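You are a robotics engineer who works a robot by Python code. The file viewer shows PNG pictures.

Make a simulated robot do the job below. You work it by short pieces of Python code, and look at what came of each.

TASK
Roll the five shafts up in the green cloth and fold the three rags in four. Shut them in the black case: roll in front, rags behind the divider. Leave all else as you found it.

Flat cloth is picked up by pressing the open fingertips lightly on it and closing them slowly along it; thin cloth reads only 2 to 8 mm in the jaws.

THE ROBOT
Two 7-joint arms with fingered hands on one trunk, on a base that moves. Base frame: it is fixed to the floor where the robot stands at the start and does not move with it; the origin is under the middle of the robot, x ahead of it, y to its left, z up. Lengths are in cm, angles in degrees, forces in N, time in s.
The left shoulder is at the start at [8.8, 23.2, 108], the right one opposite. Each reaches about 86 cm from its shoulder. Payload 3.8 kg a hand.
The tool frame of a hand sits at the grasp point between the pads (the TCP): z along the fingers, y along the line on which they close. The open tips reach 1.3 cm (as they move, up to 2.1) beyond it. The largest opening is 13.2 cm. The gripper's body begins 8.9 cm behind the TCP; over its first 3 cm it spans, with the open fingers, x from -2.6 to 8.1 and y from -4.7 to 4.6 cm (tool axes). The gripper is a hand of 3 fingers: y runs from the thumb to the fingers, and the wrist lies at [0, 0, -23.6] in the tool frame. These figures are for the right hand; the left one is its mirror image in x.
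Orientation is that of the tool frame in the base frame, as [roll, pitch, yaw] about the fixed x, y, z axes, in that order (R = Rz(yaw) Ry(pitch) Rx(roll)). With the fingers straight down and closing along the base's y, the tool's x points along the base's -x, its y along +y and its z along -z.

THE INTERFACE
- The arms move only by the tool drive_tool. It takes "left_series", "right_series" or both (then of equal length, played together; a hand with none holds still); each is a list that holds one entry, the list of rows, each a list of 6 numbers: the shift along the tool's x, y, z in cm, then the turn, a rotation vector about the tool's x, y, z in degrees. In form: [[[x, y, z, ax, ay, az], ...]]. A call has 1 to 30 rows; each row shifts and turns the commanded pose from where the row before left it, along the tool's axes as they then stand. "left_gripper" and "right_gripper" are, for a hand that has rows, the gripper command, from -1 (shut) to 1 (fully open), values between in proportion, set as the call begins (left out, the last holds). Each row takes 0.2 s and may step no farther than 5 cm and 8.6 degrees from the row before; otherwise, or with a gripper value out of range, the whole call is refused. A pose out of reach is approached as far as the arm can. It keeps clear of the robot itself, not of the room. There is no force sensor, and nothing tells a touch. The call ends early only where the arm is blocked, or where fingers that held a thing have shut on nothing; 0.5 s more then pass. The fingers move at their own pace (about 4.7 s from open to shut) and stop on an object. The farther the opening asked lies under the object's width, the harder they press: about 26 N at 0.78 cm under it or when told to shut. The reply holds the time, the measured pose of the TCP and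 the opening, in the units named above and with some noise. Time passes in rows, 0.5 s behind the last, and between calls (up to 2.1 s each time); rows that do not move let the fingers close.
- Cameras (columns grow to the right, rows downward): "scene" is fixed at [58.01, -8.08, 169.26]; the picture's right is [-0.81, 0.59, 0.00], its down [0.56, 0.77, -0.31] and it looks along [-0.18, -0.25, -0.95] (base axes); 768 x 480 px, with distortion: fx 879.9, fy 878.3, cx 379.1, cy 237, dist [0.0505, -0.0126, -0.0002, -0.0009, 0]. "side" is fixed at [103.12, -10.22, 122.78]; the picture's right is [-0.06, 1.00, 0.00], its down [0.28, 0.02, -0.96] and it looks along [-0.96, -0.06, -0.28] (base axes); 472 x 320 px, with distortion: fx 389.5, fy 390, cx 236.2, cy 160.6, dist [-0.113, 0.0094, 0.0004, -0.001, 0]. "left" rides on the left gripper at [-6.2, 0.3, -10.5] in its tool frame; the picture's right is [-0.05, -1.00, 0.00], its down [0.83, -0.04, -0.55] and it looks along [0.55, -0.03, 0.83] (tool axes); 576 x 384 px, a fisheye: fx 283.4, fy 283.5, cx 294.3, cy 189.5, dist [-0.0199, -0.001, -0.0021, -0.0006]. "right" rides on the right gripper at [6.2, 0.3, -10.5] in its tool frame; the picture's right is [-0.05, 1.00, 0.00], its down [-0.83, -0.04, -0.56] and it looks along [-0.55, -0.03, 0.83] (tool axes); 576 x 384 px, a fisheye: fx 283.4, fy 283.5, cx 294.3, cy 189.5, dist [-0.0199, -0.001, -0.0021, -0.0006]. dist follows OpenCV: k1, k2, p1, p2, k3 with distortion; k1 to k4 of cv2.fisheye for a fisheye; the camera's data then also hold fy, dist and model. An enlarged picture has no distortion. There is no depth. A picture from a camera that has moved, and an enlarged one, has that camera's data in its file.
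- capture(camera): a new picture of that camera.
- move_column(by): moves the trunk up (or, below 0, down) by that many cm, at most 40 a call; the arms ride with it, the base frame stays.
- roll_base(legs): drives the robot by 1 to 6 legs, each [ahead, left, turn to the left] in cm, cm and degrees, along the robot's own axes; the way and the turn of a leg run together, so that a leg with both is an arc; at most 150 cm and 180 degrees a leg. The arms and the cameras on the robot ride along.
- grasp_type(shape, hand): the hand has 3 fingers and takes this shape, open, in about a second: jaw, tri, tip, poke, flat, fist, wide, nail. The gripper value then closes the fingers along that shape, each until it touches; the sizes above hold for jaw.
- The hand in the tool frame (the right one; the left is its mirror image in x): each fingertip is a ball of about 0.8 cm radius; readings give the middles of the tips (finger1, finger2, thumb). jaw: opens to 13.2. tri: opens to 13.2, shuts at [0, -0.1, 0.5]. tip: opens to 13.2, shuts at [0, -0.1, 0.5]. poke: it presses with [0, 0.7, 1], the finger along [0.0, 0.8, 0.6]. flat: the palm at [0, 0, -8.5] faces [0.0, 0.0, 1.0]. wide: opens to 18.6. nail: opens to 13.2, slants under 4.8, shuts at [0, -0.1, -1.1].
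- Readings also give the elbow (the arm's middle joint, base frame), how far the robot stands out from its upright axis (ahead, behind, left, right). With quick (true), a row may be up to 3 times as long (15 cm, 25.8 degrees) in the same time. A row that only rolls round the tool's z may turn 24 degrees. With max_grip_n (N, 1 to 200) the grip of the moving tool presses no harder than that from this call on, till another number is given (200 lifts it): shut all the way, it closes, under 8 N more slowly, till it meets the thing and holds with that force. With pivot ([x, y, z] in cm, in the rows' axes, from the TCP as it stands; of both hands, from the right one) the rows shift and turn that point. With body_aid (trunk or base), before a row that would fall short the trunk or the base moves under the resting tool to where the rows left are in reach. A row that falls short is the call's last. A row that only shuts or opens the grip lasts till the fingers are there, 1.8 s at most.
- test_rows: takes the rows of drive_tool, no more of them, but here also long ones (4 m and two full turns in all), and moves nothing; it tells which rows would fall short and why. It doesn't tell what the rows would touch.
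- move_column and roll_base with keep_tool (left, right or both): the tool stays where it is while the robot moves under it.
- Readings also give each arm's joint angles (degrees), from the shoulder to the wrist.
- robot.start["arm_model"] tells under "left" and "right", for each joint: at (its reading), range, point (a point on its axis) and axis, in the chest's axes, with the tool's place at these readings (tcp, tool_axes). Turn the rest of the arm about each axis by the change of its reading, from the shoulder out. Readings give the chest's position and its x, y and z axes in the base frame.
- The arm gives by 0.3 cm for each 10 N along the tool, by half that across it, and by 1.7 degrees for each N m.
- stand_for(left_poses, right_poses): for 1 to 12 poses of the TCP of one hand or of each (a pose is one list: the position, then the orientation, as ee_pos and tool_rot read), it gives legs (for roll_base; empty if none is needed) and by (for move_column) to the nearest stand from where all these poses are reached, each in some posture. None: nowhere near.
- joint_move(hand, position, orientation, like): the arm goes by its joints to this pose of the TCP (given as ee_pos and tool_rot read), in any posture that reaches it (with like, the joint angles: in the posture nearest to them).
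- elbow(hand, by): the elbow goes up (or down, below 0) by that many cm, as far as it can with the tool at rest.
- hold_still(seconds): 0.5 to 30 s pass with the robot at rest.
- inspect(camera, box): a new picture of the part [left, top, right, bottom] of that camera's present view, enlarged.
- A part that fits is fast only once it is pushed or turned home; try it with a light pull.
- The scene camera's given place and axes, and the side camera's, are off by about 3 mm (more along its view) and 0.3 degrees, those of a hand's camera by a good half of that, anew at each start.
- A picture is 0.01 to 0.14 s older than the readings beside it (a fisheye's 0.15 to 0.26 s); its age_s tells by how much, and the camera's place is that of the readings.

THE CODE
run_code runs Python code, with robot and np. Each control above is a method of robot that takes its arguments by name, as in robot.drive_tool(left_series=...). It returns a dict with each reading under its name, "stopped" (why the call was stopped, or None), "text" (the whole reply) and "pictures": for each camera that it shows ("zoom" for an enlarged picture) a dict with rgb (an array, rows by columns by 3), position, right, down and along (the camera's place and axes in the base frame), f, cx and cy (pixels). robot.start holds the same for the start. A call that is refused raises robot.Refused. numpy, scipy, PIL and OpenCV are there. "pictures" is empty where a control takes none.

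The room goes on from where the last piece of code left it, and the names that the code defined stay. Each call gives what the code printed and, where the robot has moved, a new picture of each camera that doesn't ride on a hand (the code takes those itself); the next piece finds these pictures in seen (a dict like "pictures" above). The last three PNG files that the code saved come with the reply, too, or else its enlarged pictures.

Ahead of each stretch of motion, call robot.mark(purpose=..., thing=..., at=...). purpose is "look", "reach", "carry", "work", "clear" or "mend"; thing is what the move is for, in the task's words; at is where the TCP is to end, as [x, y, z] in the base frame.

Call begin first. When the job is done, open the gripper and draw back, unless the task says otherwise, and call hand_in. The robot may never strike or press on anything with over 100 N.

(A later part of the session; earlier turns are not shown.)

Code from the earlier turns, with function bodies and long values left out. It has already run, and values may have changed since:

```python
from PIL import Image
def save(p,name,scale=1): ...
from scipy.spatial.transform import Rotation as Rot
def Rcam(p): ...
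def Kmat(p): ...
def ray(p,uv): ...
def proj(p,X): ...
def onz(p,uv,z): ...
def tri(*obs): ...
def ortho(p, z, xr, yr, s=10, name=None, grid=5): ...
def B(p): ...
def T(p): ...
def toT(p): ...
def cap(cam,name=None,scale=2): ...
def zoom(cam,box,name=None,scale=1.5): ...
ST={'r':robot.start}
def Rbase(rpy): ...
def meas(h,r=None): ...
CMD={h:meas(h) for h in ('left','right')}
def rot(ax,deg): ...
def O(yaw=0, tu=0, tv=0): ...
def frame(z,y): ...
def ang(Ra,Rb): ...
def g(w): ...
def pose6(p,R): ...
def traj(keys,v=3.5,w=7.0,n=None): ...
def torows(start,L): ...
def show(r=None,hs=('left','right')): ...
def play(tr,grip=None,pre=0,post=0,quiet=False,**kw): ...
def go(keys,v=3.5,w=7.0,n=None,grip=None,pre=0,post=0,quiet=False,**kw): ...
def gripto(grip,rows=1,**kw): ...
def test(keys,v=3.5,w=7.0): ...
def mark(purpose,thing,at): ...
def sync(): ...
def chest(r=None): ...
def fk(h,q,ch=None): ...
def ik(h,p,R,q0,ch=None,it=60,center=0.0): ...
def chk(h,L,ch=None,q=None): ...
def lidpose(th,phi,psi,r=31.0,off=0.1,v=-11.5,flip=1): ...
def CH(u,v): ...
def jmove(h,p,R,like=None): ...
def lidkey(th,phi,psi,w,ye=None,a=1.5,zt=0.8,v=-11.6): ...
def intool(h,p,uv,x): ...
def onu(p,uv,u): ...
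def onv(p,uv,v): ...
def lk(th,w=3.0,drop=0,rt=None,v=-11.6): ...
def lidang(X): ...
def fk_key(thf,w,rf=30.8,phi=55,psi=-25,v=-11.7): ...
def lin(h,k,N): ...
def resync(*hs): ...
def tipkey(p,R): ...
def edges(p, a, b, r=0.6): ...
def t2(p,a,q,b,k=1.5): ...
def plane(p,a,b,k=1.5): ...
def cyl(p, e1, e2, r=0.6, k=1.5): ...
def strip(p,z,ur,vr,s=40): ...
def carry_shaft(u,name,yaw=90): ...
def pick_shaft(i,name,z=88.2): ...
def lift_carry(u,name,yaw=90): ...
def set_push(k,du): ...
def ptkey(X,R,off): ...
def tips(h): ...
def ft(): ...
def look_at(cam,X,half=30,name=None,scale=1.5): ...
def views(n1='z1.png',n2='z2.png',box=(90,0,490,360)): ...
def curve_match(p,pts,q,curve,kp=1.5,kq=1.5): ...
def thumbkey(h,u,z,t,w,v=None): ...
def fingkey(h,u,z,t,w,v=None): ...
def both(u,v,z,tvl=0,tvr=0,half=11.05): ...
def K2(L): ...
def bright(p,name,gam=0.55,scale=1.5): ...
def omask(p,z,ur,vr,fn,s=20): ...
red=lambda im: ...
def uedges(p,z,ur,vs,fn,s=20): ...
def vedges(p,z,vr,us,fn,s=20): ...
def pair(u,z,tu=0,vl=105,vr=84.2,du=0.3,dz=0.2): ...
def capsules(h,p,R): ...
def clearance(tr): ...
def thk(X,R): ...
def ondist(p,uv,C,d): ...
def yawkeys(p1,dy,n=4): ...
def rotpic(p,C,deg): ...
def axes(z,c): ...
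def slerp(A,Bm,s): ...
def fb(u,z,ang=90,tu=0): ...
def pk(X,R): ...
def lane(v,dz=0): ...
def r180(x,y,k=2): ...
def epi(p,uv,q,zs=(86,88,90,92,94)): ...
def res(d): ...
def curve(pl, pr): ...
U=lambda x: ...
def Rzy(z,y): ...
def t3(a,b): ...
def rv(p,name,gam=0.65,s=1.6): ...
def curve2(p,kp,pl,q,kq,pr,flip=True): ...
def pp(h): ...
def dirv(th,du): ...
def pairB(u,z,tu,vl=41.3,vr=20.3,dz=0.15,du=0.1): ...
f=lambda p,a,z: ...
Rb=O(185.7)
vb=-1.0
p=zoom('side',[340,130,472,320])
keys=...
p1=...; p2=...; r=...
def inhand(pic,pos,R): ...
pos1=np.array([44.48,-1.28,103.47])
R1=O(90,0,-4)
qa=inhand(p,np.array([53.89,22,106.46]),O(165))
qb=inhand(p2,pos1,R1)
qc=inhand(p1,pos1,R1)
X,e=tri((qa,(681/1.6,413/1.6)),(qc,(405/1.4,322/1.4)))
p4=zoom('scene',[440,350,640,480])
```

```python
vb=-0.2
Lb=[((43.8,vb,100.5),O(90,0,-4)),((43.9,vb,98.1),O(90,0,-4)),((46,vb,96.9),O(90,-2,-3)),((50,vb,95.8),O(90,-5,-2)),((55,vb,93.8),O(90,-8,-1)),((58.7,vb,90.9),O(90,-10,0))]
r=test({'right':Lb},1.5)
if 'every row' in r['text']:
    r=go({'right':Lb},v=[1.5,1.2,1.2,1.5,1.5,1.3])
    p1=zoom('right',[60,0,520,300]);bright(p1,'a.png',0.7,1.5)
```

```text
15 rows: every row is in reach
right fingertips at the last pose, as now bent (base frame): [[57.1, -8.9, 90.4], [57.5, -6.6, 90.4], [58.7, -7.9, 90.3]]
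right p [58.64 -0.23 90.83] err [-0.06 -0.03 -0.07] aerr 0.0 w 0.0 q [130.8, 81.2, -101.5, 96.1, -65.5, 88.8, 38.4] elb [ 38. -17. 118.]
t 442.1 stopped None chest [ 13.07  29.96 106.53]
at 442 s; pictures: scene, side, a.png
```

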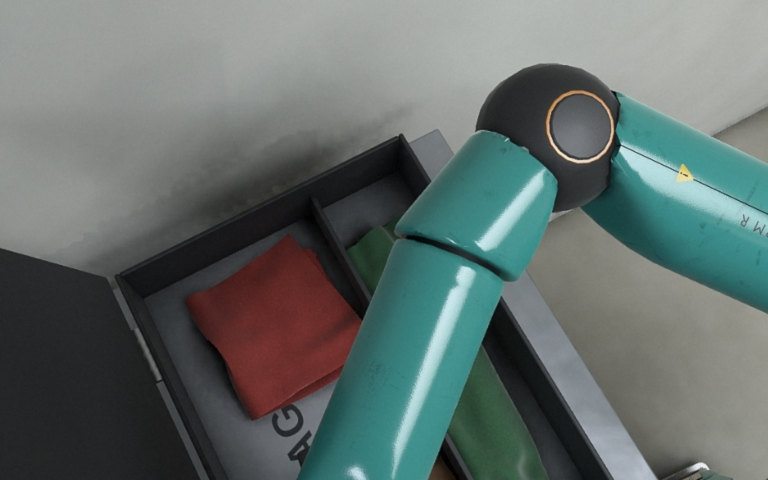

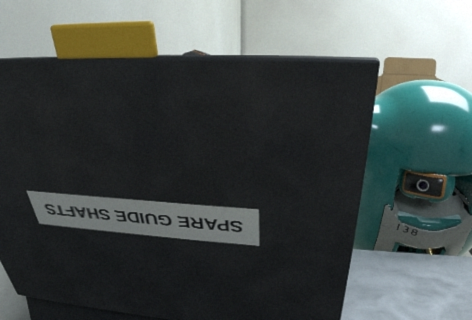

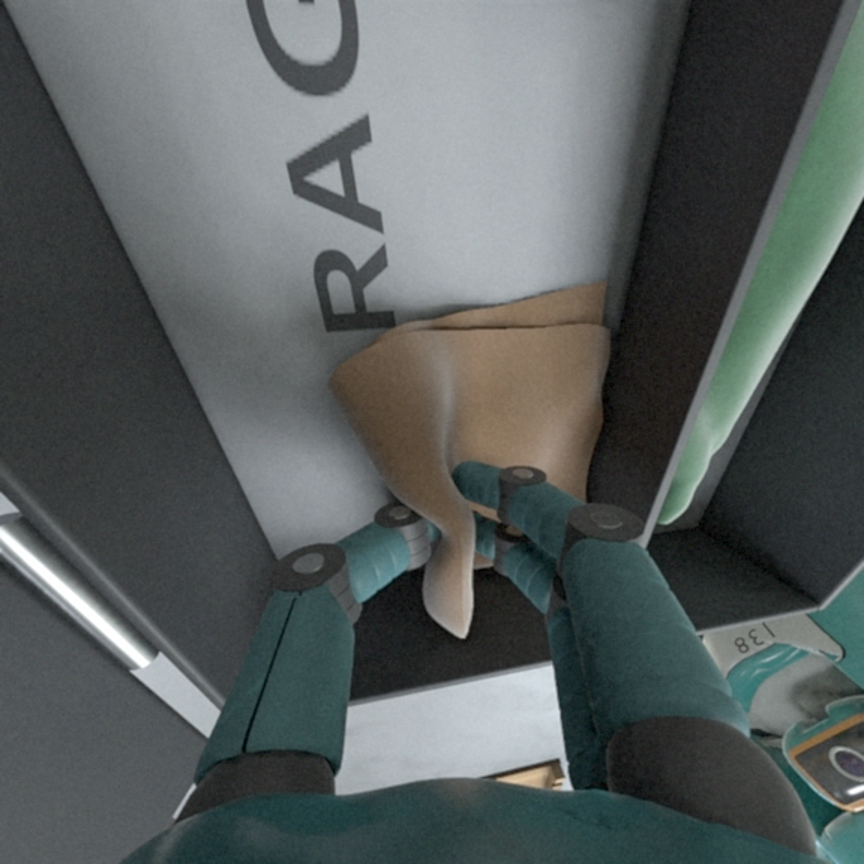

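```python
r=go({'right':[((60.3,vb,88.9),O(90,-10,0))]},v=1.0,quiet=True)
mark('clear','brown rag',(58,2,103))
r=go({'right':[((60.6,vb,89.2),O(90,-10,0))]},n=[5],grip={'right':3.0},quiet=True)
p1=zoom('right',[60,0,520,300]);bright(p1,'a.png',0.7,1.3)
keys={'right':[((62.3,vb,90.3),O(90,5,0)),((63.6,vb,92),O(90,14,0)),((62.8,vb,96),O(90,14,0)),((59,vb+2,103),O(90,8,0))]}
r=go(keys,v=[0.8,0.8,1.6,3.0])
p2=zoom('right',[60,0,520,300]);bright(p2,'b.png',0.7,1.6)
```

```text
right p [ 58.95   1.82 103.02] err [-0.05  0.02  0.02] aerr 0.2 w 3.06 q [143.4, 87.5, -93.1, 105.1, -70.2, 92.5, 47.1] elb [ 34. -18. 121.]
t 447.7 stopped None chest [ 13.09  29.97 106.49]
at 448 s; pictures: scene, side, a.png, b.png
```

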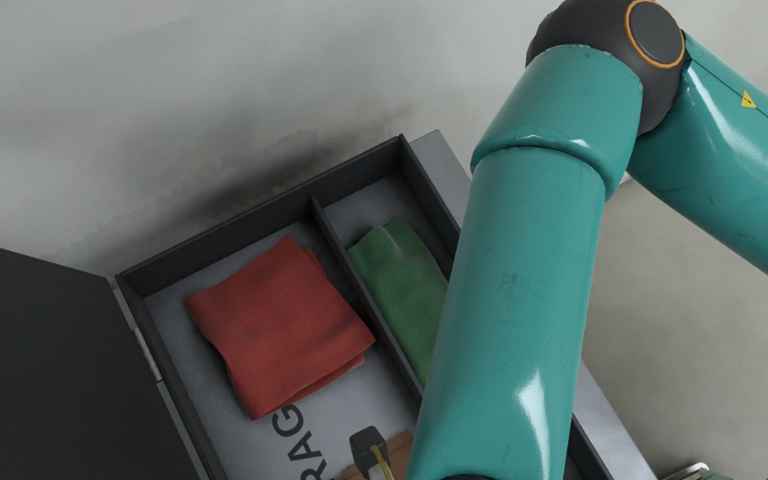

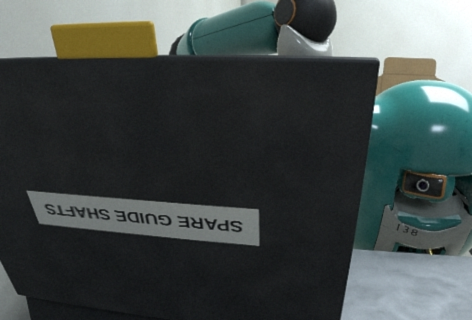

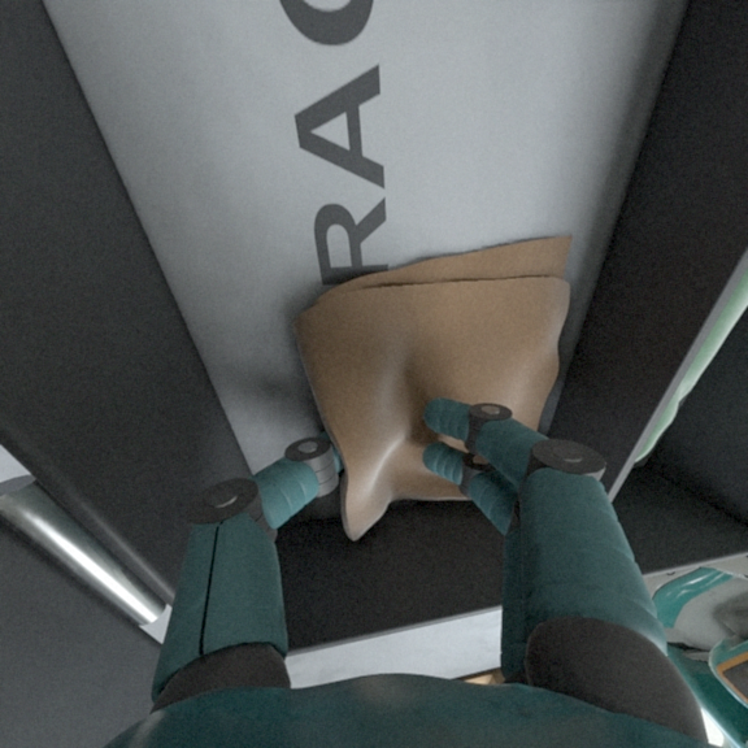

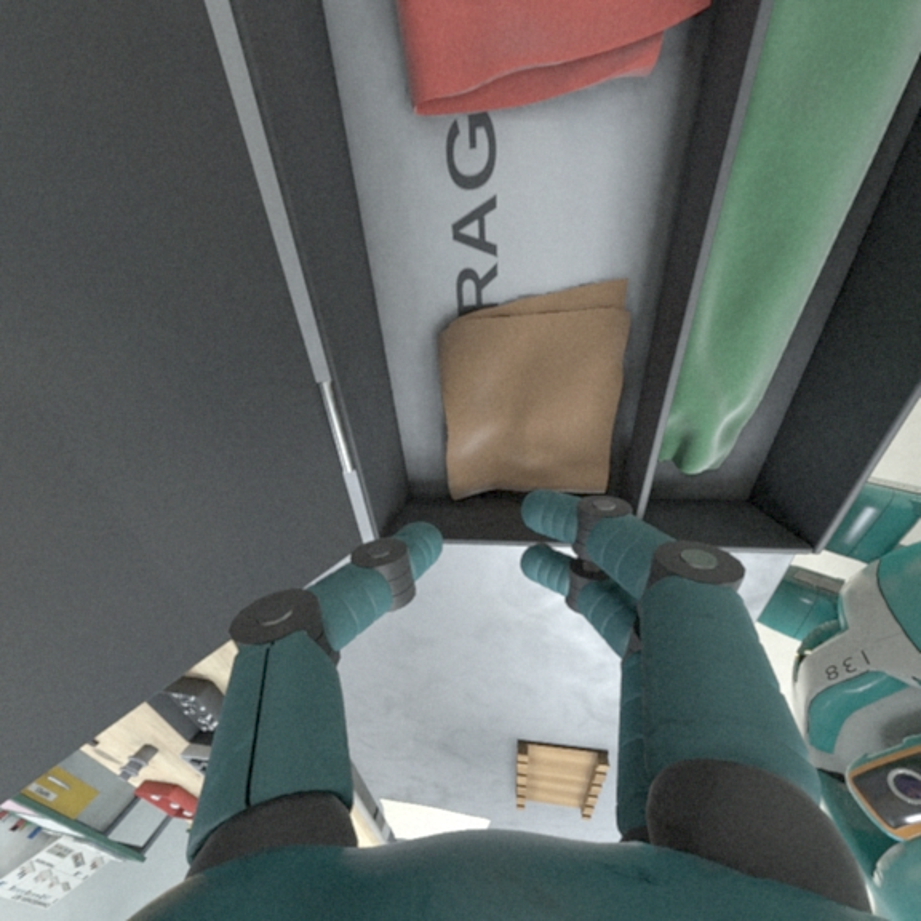

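```python
pz=cap('right');ortho(pz,87.3,(38,70),(-24,10),24,'a.png')
p=look_at('right',(57,-1,87),62);bright(p,'b.png',0.65,1.5)
print([k for k in ST['r'].keys()])
```

```text
['stopped', 'text', 'time', 'left_ee_pos', 'left_tool_rot', 'left_gripper_width', 'left_shape', 'left_fingertips', 'left_joint angles', 'left_elbow', 'right_ee_pos', 'right_tool_rot', 'right_gripper_width', 'right_shape', 'right_fingertips', 'right_joint angles', 'right_elbow', "right joints allow a turn about the tool's z of", 'trunk travel left (down, up)', 'robot x, y, heading', 'stands out', 'chest position', 'chest axes', 'pictures']
at 448 s; pictures: a.png, b.png
```

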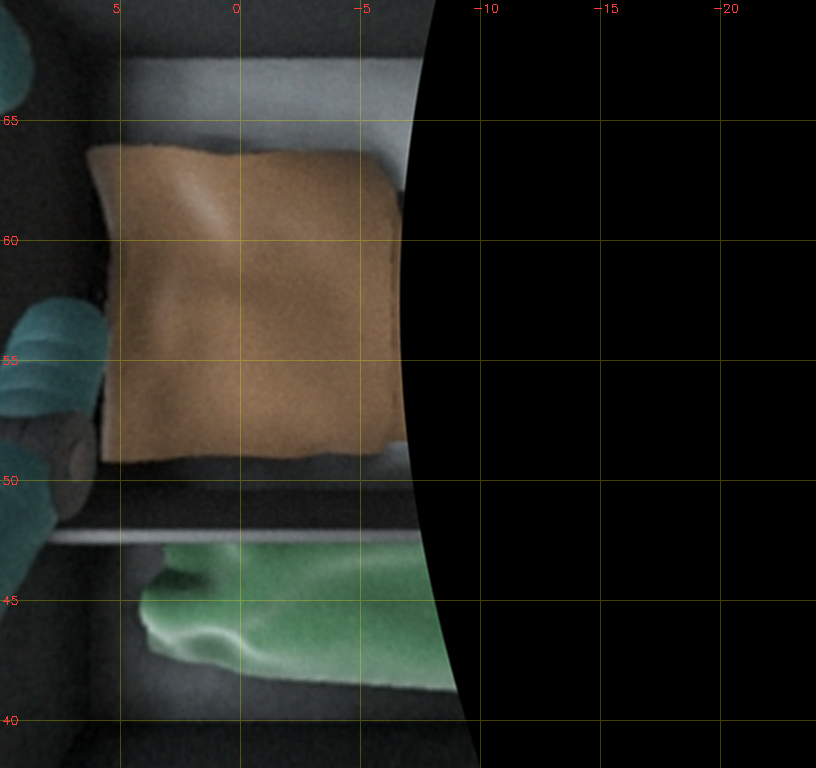

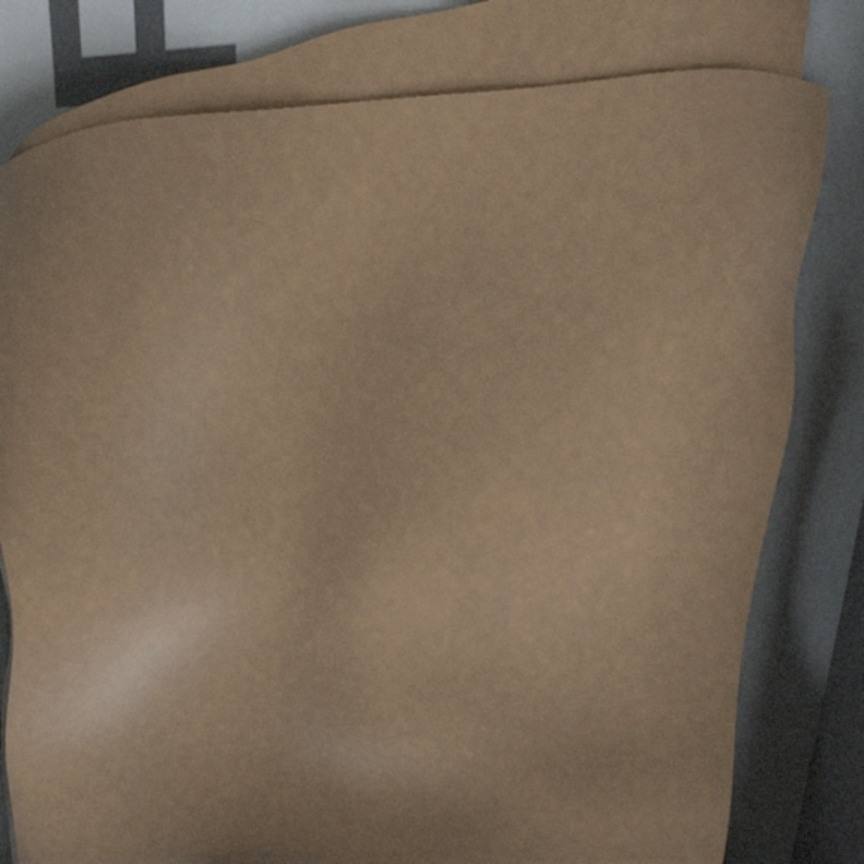

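```python
r=ST['r'];print(r['stands out'],r['robot x, y, heading'],r['trunk travel left (down, up)'])
for ub in (7.5,8.9,10):
    print('base',ub)
    chk('left',[((70,105.5,95),O(90)),((76.3,105.5,87.2),O(90)),((76,105.5,100.3),O(90,6))],CH(ub,95.3))
    chk('right',[((70,85.3,95),O(90)),((76.3,85.3,87.3),O(90)),((76,85.3,100.3),O(90,6))],CH(ub,95.3))
p=cap('left','a.png',2)
```

```text
[56.0, 28.0, 54.0, 55.0] [12.85, 28.75, -7.3] [-36.5, 11.6]
base 7.5
left [ 70.  105.5  95. ] [131.  45. -91.  62. -70.  91.  45.] e 0.0 elb [ 47. 124. 117.]
left [ 76.3 105.5  87.2] [123.  29. -89.  32. -76.  89.  28.] e 0.0 elb [ 49. 117. 111.]
left [ 76.  105.5 100.3] [135.  34. -89.  37. -74.  94.  31.] e 0.0 elb [ 47. 118. 118.]
right [70.  85.3 95. ] [131.  44. -91.  62. -70.  91.  45.] e 0.0 elb [ 47.  66. 117.]
right [76.3 85.3 87.3] [123.  29. -89.  31. -76.  89.  28.] e 0.0 elb [ 49.  74. 111.]
right [ 76.   85.3 100.3] [135.  34. -89.  36. -74.  95.  31.] e 0.0 elb [ 47.  72. 118.]
base 8.9
left [ 70.  105.5  95. ] [132.  47. -90.  68. -70.  90.  48.] e 0.0 elb [ 48. 126. 117.]
left [ 76.3 105.5  87.2] [123.  34. -90.  43. -75.  87.  34.] e 0.0 elb [ 50. 120. 111.]
left [ 76.  105.5 100.3] [135.  39. -89.  46. -73.  93.  36.] e 0.0 elb [ 48. 121. 119.]
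right [70.  85.3 95. ] [132.  47. -90.  67. -70.  90.  48.] e 0.0 elb [ 48.  65. 117.]
right [76.3 85.3 87.3] [123.  34. -90.  42. -75.  88.  34.] e 0.0 elb [ 50.  71. 111.]
right [ 76.   85.3 100.3] [135.  38. -89.  46. -73.  93.  36.] e 0.0 elb [ 48.  70. 119.]
base 10
left [ 70.  105.5  95. ] [132.  49. -90.  72. -70.  90.  50.] e 0.0 elb [ 49. 127. 118.]
left [ 76.3 105.5  87.2] [123.  37. -90.  49. -75.  87.  38.] e 0.0 elb [ 51. 121. 112.]
left [ 76.  105.5 100.3] [135.  41. -89.  52. -73.  93.  39.] e 0.0 elb [ 49. 122. 119.]
right [70.  85.3 95. ] [132.  48. -90.  71. -70.  90.  50.] e 0.0 elb [ 49.  64. 118.]
right [76.3 85.3 87.3] [123.  37. -90.  49. -75.  87.  38.] e 0.0 elb [ 51.  69. 112.]
right [ 76.   85.3 100.3] [135.  41. -89.  52. -73.  93.  39.] e 0.0 elb [ 49.  69. 119.]
at 448 s; pictures: a.png
```

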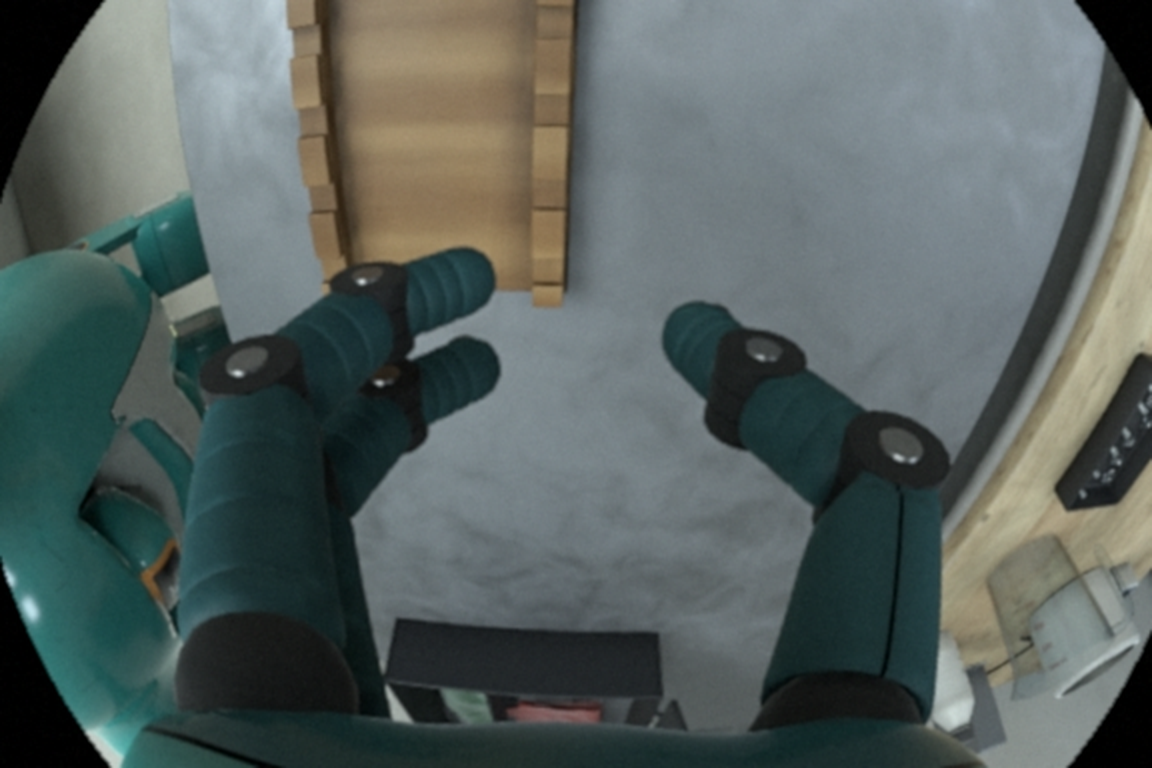

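```python
def bp(p,R):
    Rb_=rot('z',-7.5)@R
    return [float(x) for x in list(B(p))+list(Rot.from_matrix(Rb_).as_euler('xyz',degrees=True))]
print(bp(*CMD['right']),r['right_ee_pos'],r['right_tool_rot'])
for u in (76.5,80):
    s=robot.stand_for(left_poses=[bp((u,105.5,87.2),O(90)),bp((46,105.5,99),O(90))],right_poses=[bp((u,85.3,87.3),O(90)),bp((46,85.3,99),O(90))])
    print(u,s['text'] if s else s)
```

```text
[58.73019396705091, -5.916444590510185, 102.99999999999999, -172.0, 0.0, -97.50000000000001] [58.68, -5.89, 103.02] [-172.0, -0.2, -97.5]
76.5 legs: [[7.5, 52.5, 0.0]]
by: 0.0
80 legs: [[45.0, 112.5, 0.0], [0.0, 0.0, -60.0]]
by: 0.0
at 448 s; pictures: scene, side
```

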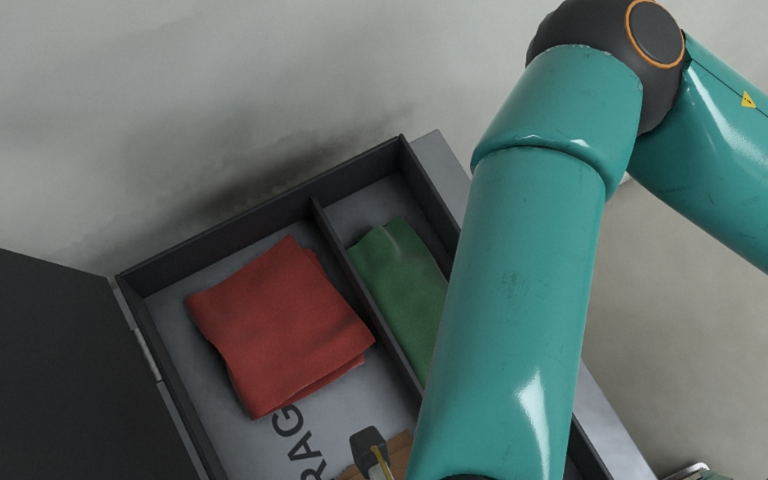

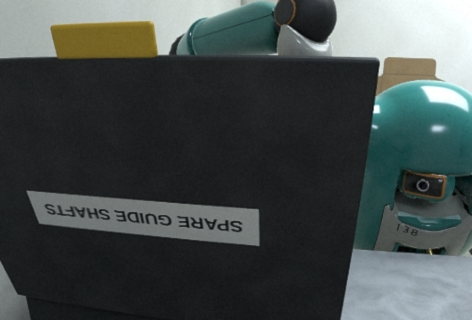

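```python
for u,v in ((72,103),(74,100),(75,97.6),(74,110)):
    s=robot.stand_for(left_poses=[bp((u,v+10,87.2),O(90))],right_poses=[bp((u,v-10,87.3),O(90))])
    print(u,v,s['text'] if s else s)
```

```text
72 103 legs: [[15.0, 52.5, 0.0], [0.0, 0.0, 15.0]]
by: 10.0
74 100 legs: [[15.0, 52.5, 0.0], [0.0, 0.0, 15.0]]
by: 10.0
75 97.6 legs: [[15.0, 52.5, 0.0]]
by: 10.0
74 110 legs: [[45.0, 112.5, 0.0]]
by: 10.0
at 448 s; pictures: scene, side
```

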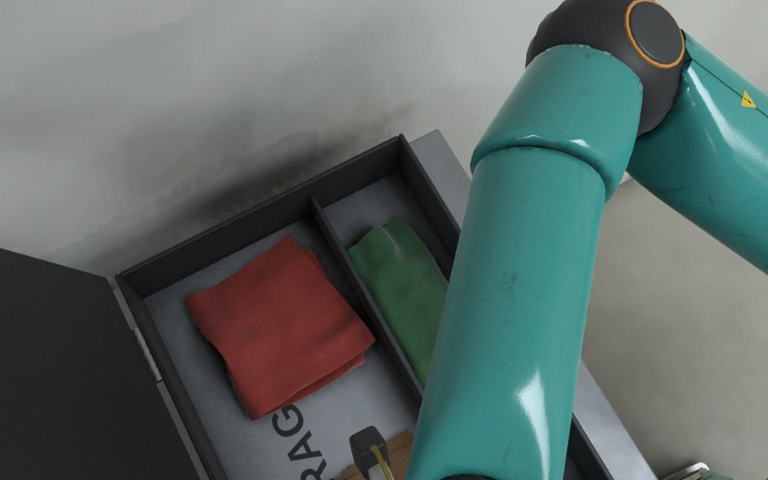

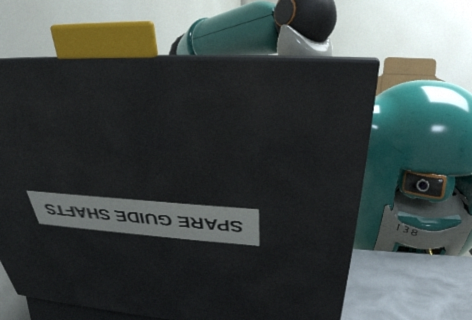

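```python
ch=CH(14.5,82.6)
S=[pair(76.3,87.2,0,105.5,85.3),pair(75,100.3,5,105,84.8),pair(62,101,3,101,80.8),pair(52.3,98.8,0,99,78.8),pair(54,97.2,-3,99,78.8),pair(59.5,93.6,-13,99,78.8),pair(64,89.9,-22,99,78.8),pair(65.6,88.7,-25,99,78.8),pair(69,92,-22,99,78.8)]
chk('left',[s[0] for s in S],ch);q=chk('right',[s[1] for s in S],ch)
chk('right',[((60,89,95),O(140)),((60,89,87.3),O(180)),((57,75,107),O(160))],ch,q)
```

```text
left [ 76.3 105.5  87.2] [120.  61. -89.  75. -77.  84.  38.] e 0.0 elb [ 51. 122. 113.]
left [ 75.  105.  100.3] [133.  66. -87.  78. -74.  93.  41.] e 0.0 elb [ 49. 122. 119.]
left [ 62 101 101] [135.  75. -81. 108. -68.  95.  64.] e 0.0 elb [ 45. 126. 120.]
left [52.3 99.  98.8] [132.  78. -75. 127. -63.  93.  79.] e 0.0 elb [ 44. 128. 120.]
left [54.  99.  97.2] [131.  76. -78. 123. -63.  92.  76.] e 0.0 elb [ 45. 127. 119.]
left [59.5 99.  93.6] [129.  69. -87. 104. -61.  92.  62.] e 0.0 elb [ 48. 124. 118.]
left [64.  99.  89.9] [127.  59. -95.  84. -56.  95.  49.] e 0.0 elb [ 52. 120. 116.]
left [65.6 99.  88.7] [126.  55. -98.  76. -54.  97.  44.] e 0.0 elb [ 53. 118. 115.]
left [69 99 92] [130.  51. -99.  66. -54. 100.  40.] e 0.0 elb [ 53. 116. 116.]
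right [76.6 85.3 87.4] [127.  23. -89.  47. -74.  86.  50.] e 0.0 elb [ 55.  64. 112.]
right [ 75.3  84.8 100.5] [139.  29. -88.  53. -71.  93.  53.] e 0.0 elb [ 53.  63. 120.]
right [ 62.3  80.8 101.2] [140.  48. -82.  94. -67.  92.  77.] e 0.0 elb [ 52.  53. 122.]
right [52.6 78.8 99. ] [138.  55. -77. 116. -63.  89.  92.] e 0.0 elb [ 51.  49. 122.]
right [54.3 78.8 97.4] [136.  54. -80. 112. -63.  89.  87.] e 0.0 elb [ 51.  49. 121.]
right [59.8 78.8 93.8] [132.  49. -87.  93. -59.  90.  71.] e 0.0 elb [ 53.  51. 118.]
right [64.3 78.8 90.1] [129.  40. -94.  72. -53.  94.  56.] e 0.0 elb [ 55.  55. 115.]
right [65.9 78.8 88.9] [128.  36. -96.  63. -50.  97.  51.] e 0.0 elb [ 55.  58. 114.]
right [69.3 78.8 92.2] [131.  32. -98.  52. -50. 101.  45.] e 0.0 elb [ 55.  60. 115.]
right [60 89 95] [136.  34. -83.  89. -69.  87.  33.] e 0.0 elb [ 54.  60. 119.]
right [60.  89.  87.3] [129.  33. -86.  92. -77.  81.  -4.] e 0.0 elb [ 55.  60. 115.]
right [ 57  75 107] [144.  59. -78. 103. -58.  99.   8.] e 0.0 elb [ 48.  47. 124.]
at 448 s; pictures: none, as the robot has not moved
```

```python
mark('reach','cream rag',(76.4,85.3,87.3))
r=robot.roll_base(legs=[[5.6,52.5,0]]);ST['r']=r;sync();print(r['stopped'],r['robot x, y, heading'],T(list(r['robot x, y, heading'][:2])+[0]));show()
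ps1=cap('left');ps2=cap('right')
i1=ortho(ps1,85.9,(58,94),(76,114),15);i2=ortho(ps2,86.4,(58,94),(76,114),15)
Image.fromarray(np.hstack([i1,i2])).save('a.png');save(ps1,'b.png',2)
```

```text
None [25.29, 79.87, -7.9] [14.65 82.49  0.  ]
left p [ 63.83 108.42 103.94] err [0. 0. 0.] aerr 0.0 w 3.67 q [147.1, 82.5, -98.2, 98.1, -60.3, 94.3, 44.6] elb [ 41. 129. 123.]
right p [ 64.24  54.28 102.97] err [0. 0. 0.] aerr 0.0 w 3.06 q [143.3, 87.6, -93.1, 105.1, -70.2, 92.5, 47.1] elb [ 39.  35. 121.]
t 452.9 stopped None chest [ 18.7   82.89 106.48]
at 453 s; pictures: scene, side, a.png, b.png
```

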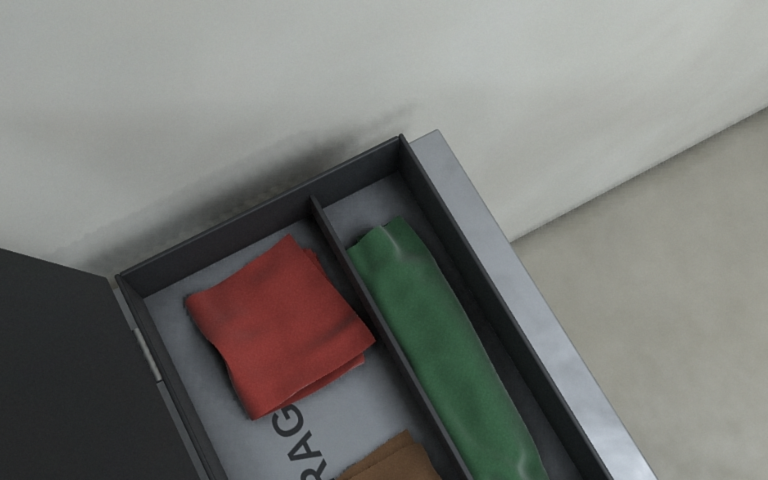

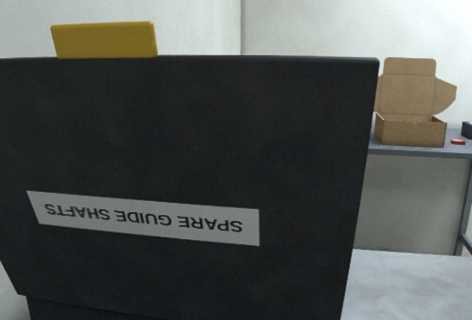

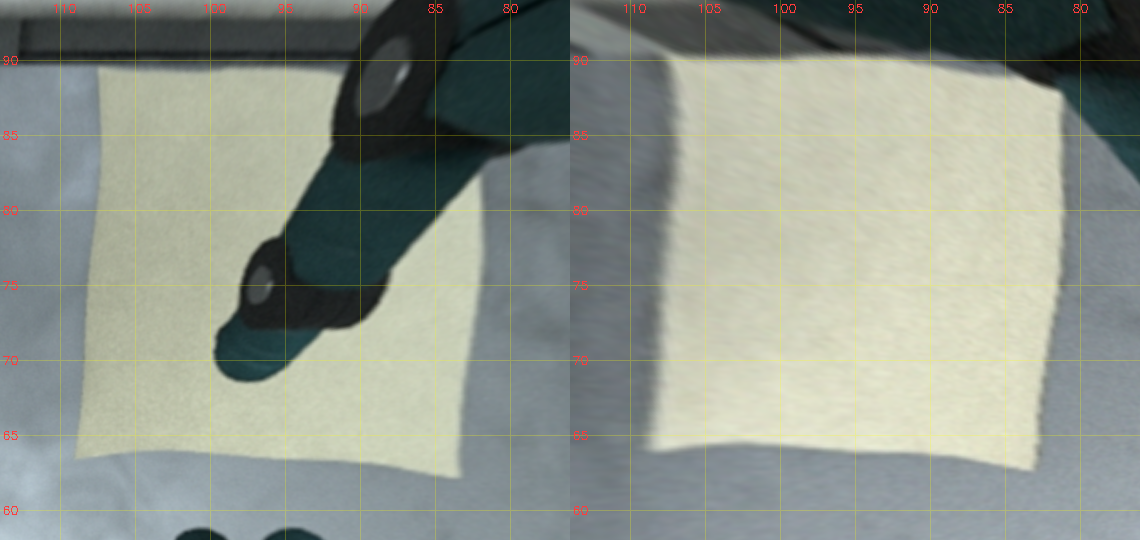

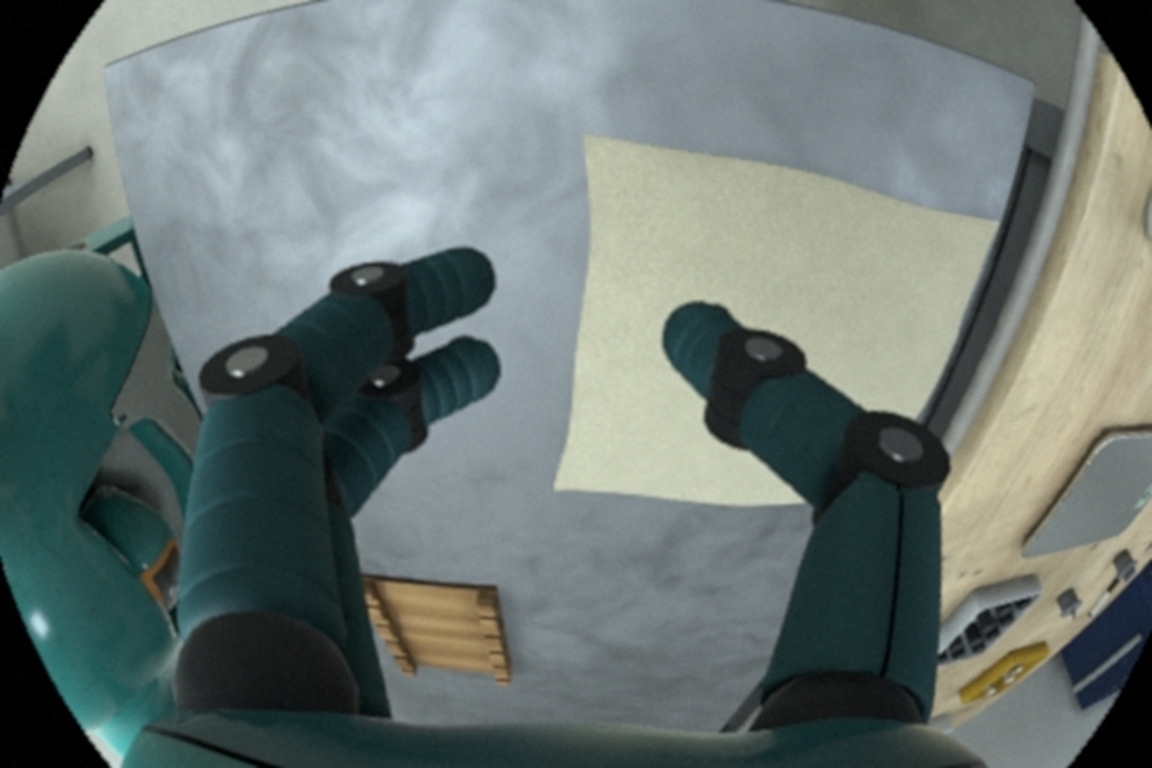

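```python
Rc=O(86.8)
keys={'left':[((76.0,105.3,93),Rc)],'right':[((70,72,99.5),O(88,4)),((75.0,84.8,93),Rc)]}
keys['left']=[((70,107,100),O(88,0,-2))]+keys['left']
print(clearance(traj(keys,3.3)));r=test(keys,3.3)
if 'every row' in r['text']:
    mark('reach','cream rag',(75,84.8,87.3))
    r=go(keys,v=[3.5,2.8],grip={'left':3.9,'right':3.9})
    ps1=cap('left');ps2=cap('right')
    i1=ortho(ps1,85.9,(58,94),(76,114),15);i2=ortho(ps2,86.4,(58,94),(76,114),15)
    Image.fromarray(np.hstack([i1,i2])).save('a.png')
```

```text
[39.2 36.2 32.9 29.3 25.7 22.4 19.1 15.5 12.1  9.2  7.1]
11 rows: every row is in reach
left fingertips at the last pose, as now bent (base frame): [[86.7, 96.2, 92.5], [86.3, 93.8, 92.5], [91.9, 94.0, 92.6]]
right fingertips at the last pose, as now bent (base frame): [[82.9, 73.6, 92.5], [83.4, 75.9, 92.5], [87.8, 73.9, 92.6]]
left p [ 76.   105.31  93.  ] err [0.   0.01 0.  ] aerr 0.3 w 3.85 q [132.8, 61.3, -101.6, 72.9, -66.2, 84.2, 32.6] elb [ 50. 121. 119.]
right p [74.98 84.89 92.94] err [-0.02  0.09 -0.06] aerr 0.2 w 3.92 q [133.2, 27.1, -92.3, 52.0, -67.8, 88.8, 54.6] elb [ 54.  64. 116.]
t 455.5 stopped None chest [ 18.68  82.98 106.52]
at 455 s; pictures: scene, side, a.png
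```

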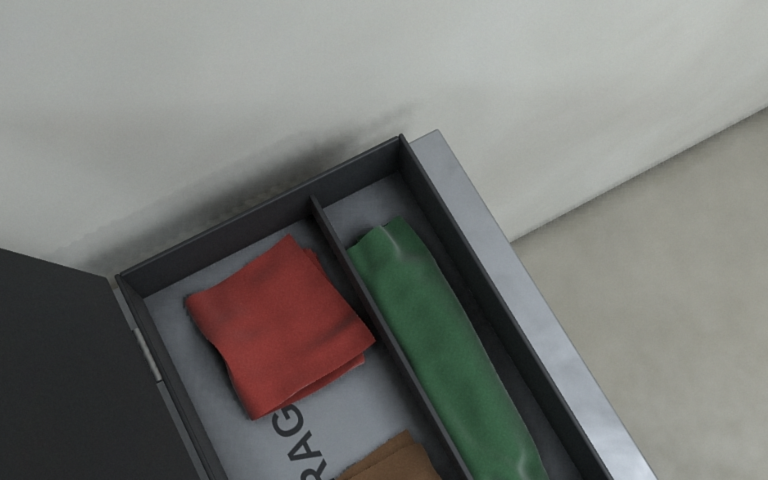

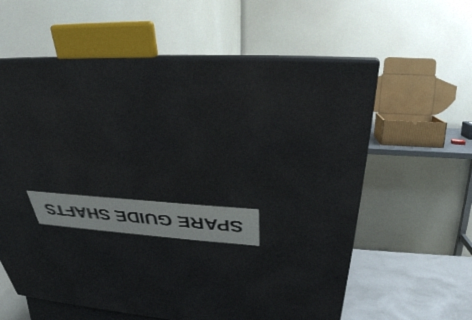

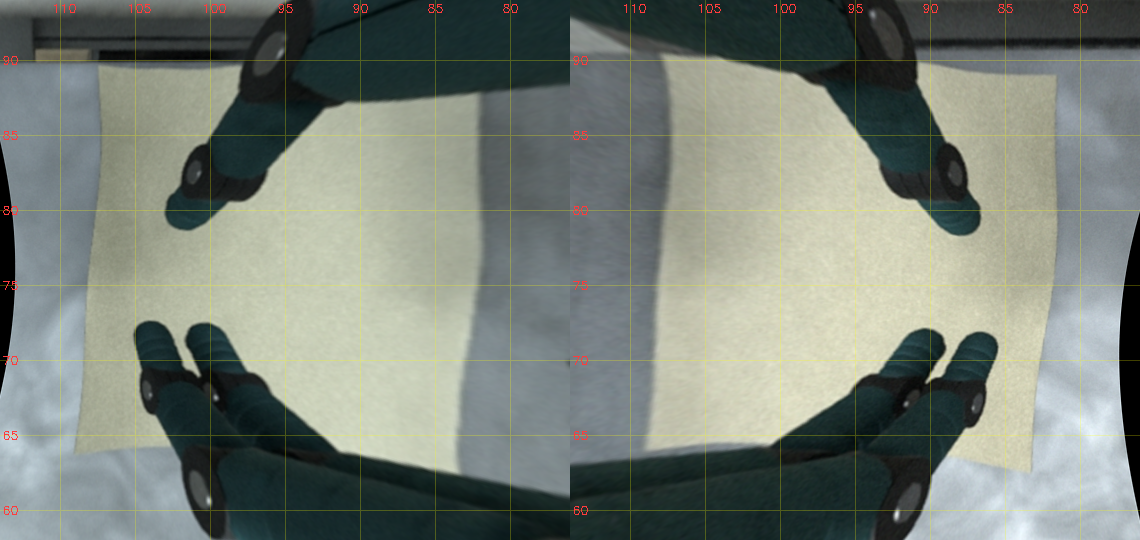

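```python
cl=np.array([76.4,105.3]);cr=np.array([75.35,84.6])
r=go({'left':[((*cl,88.4),Rc),((*cl,87.15),Rc)],'right':[((*cr,88.6),Rc),((*cr,87.35),Rc)]},n=[3,2])
el=meas('left')[0][2]-87.15;er=meas('right')[0][2]-87.35;print(el,er)
```

```text
left p [ 76.38 105.35  87.23] err [-0.02  0.05  0.08] aerr 0.4 w 3.89 q [126.8, 60.0, -102.2, 73.7, -68.5, 78.0, 33.2] elb [ 51. 121. 116.]
right p [75.34 84.72 87.47] err [-0.01  0.12  0.12] aerr 0.2 w 4.0 q [129.1, 26.4, -95.8, 53.6, -68.4, 82.5, 54.8] elb [ 55.  63. 114.]
t 457.0 stopped None chest [ 18.62  82.98 106.73]
0.0799999999999983 0.12000000000000455
at 457 s; pictures: scene, side
```

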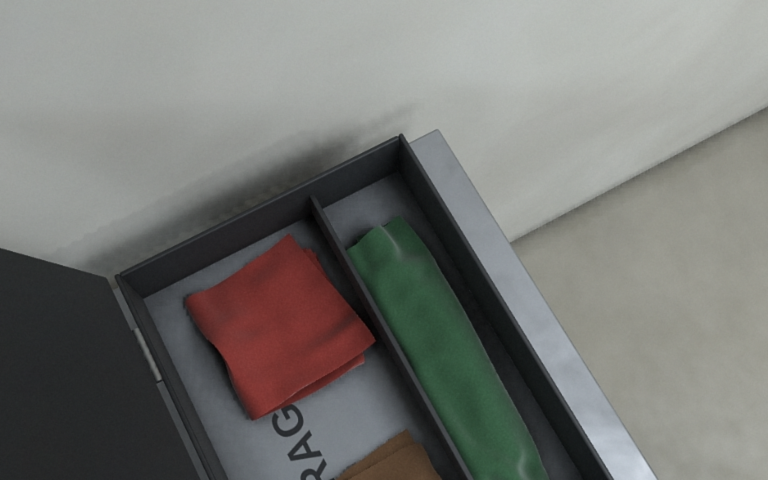

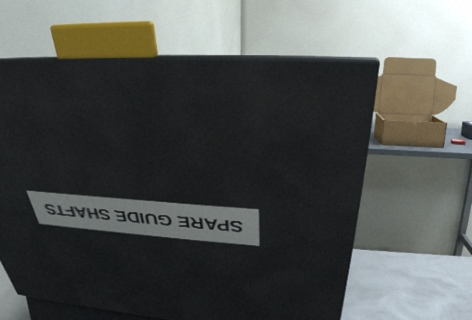

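```python
r=gripto({'left':0,'right':0},rows=10,max_grip_n=6)
ps1=cap('left');ps2=cap('right')
i1=ortho(ps1,85.9,(58,94),(76,114),15);i2=ortho(ps2,86.4,(58,94),(76,114),15)
Image.fromarray(np.hstack([i1,i2])).save('a.png')
a=zoom('left',[130,30,450,290]);b=zoom('right',[130,30,450,290]);Image.fromarray(np.hstack([a['rgb'],b['rgb']])).save('b.png')
```

```text
left p [ 76.38 105.27  87.29] err [-0.02 -0.03  0.14] aerr 0.4 w 0.0 q [126.9, 60.0, -102.2, 73.8, -68.5, 78.0, 33.2] elb [ 51. 121. 116.]
right p [75.36 84.8  87.62] err [0.01 0.2  0.27] aerr 0.3 w 0.0 q [129.3, 26.5, -95.7, 53.8, -68.4, 82.4, 54.9] elb [ 55.  63. 114.]
t 461.3 stopped None chest [ 18.6   82.98 106.69]
at 461 s; pictures: scene, side, a.png, b.png
```

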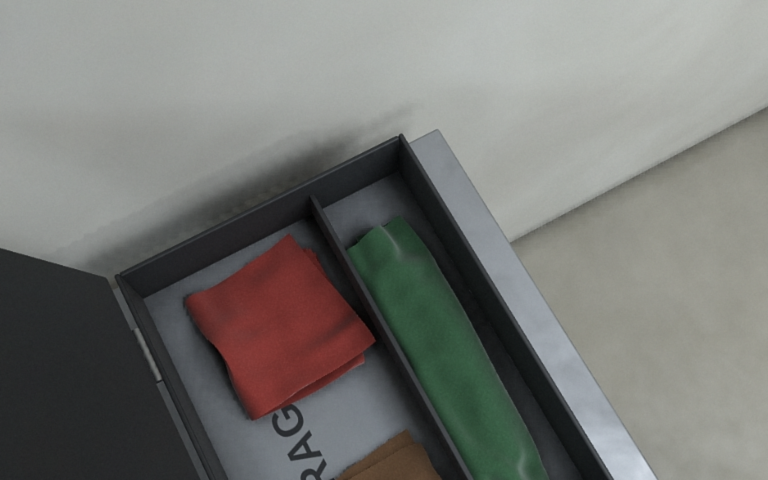

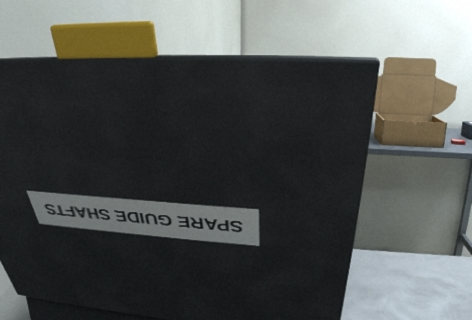

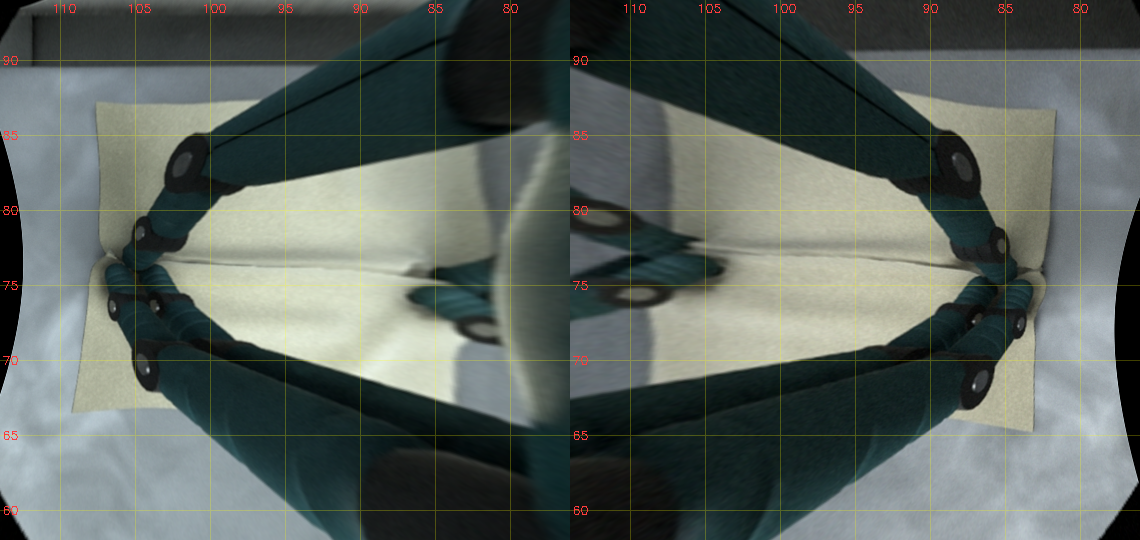

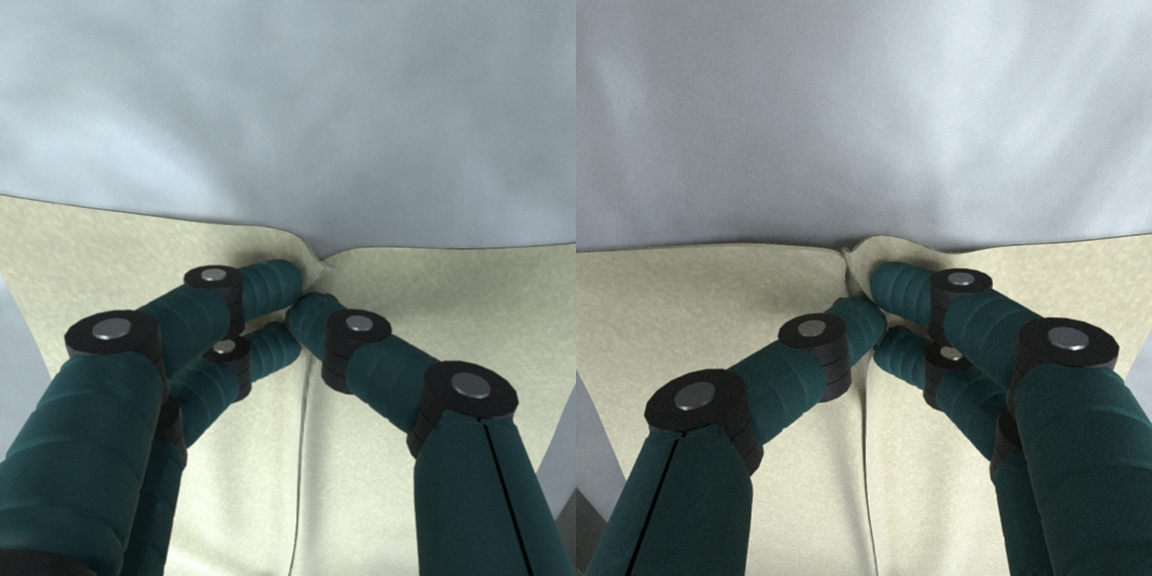

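```python
a=look_at('left',(76.4,106,86.8),42);b=look_at('right',(75.35,84,87),42)
Image.fromarray(np.hstack([a['rgb'],b['rgb']])).save('t.png');im=np.array(Image.open('t.png'));Image.fromarray((255*(im/255.)**0.8).astype(np.uint8)).resize((1728,864),Image.BICUBIC).save('a.png')
a=look_at('left',(75.35,85,87),30);b=look_at('right',(76.4,105,87),30)
im=np.hstack([np.rot90(a['rgb'],2),np.rot90(b['rgb'],2)]);Image.fromarray((255*(im/255.)**1.0).astype(np.uint8)).resize((1728,864),Image.BICUBIC).save('b.png')
import os;os.remove('t.png')
```

```text
at 461 s; pictures: a.png, b.png
```

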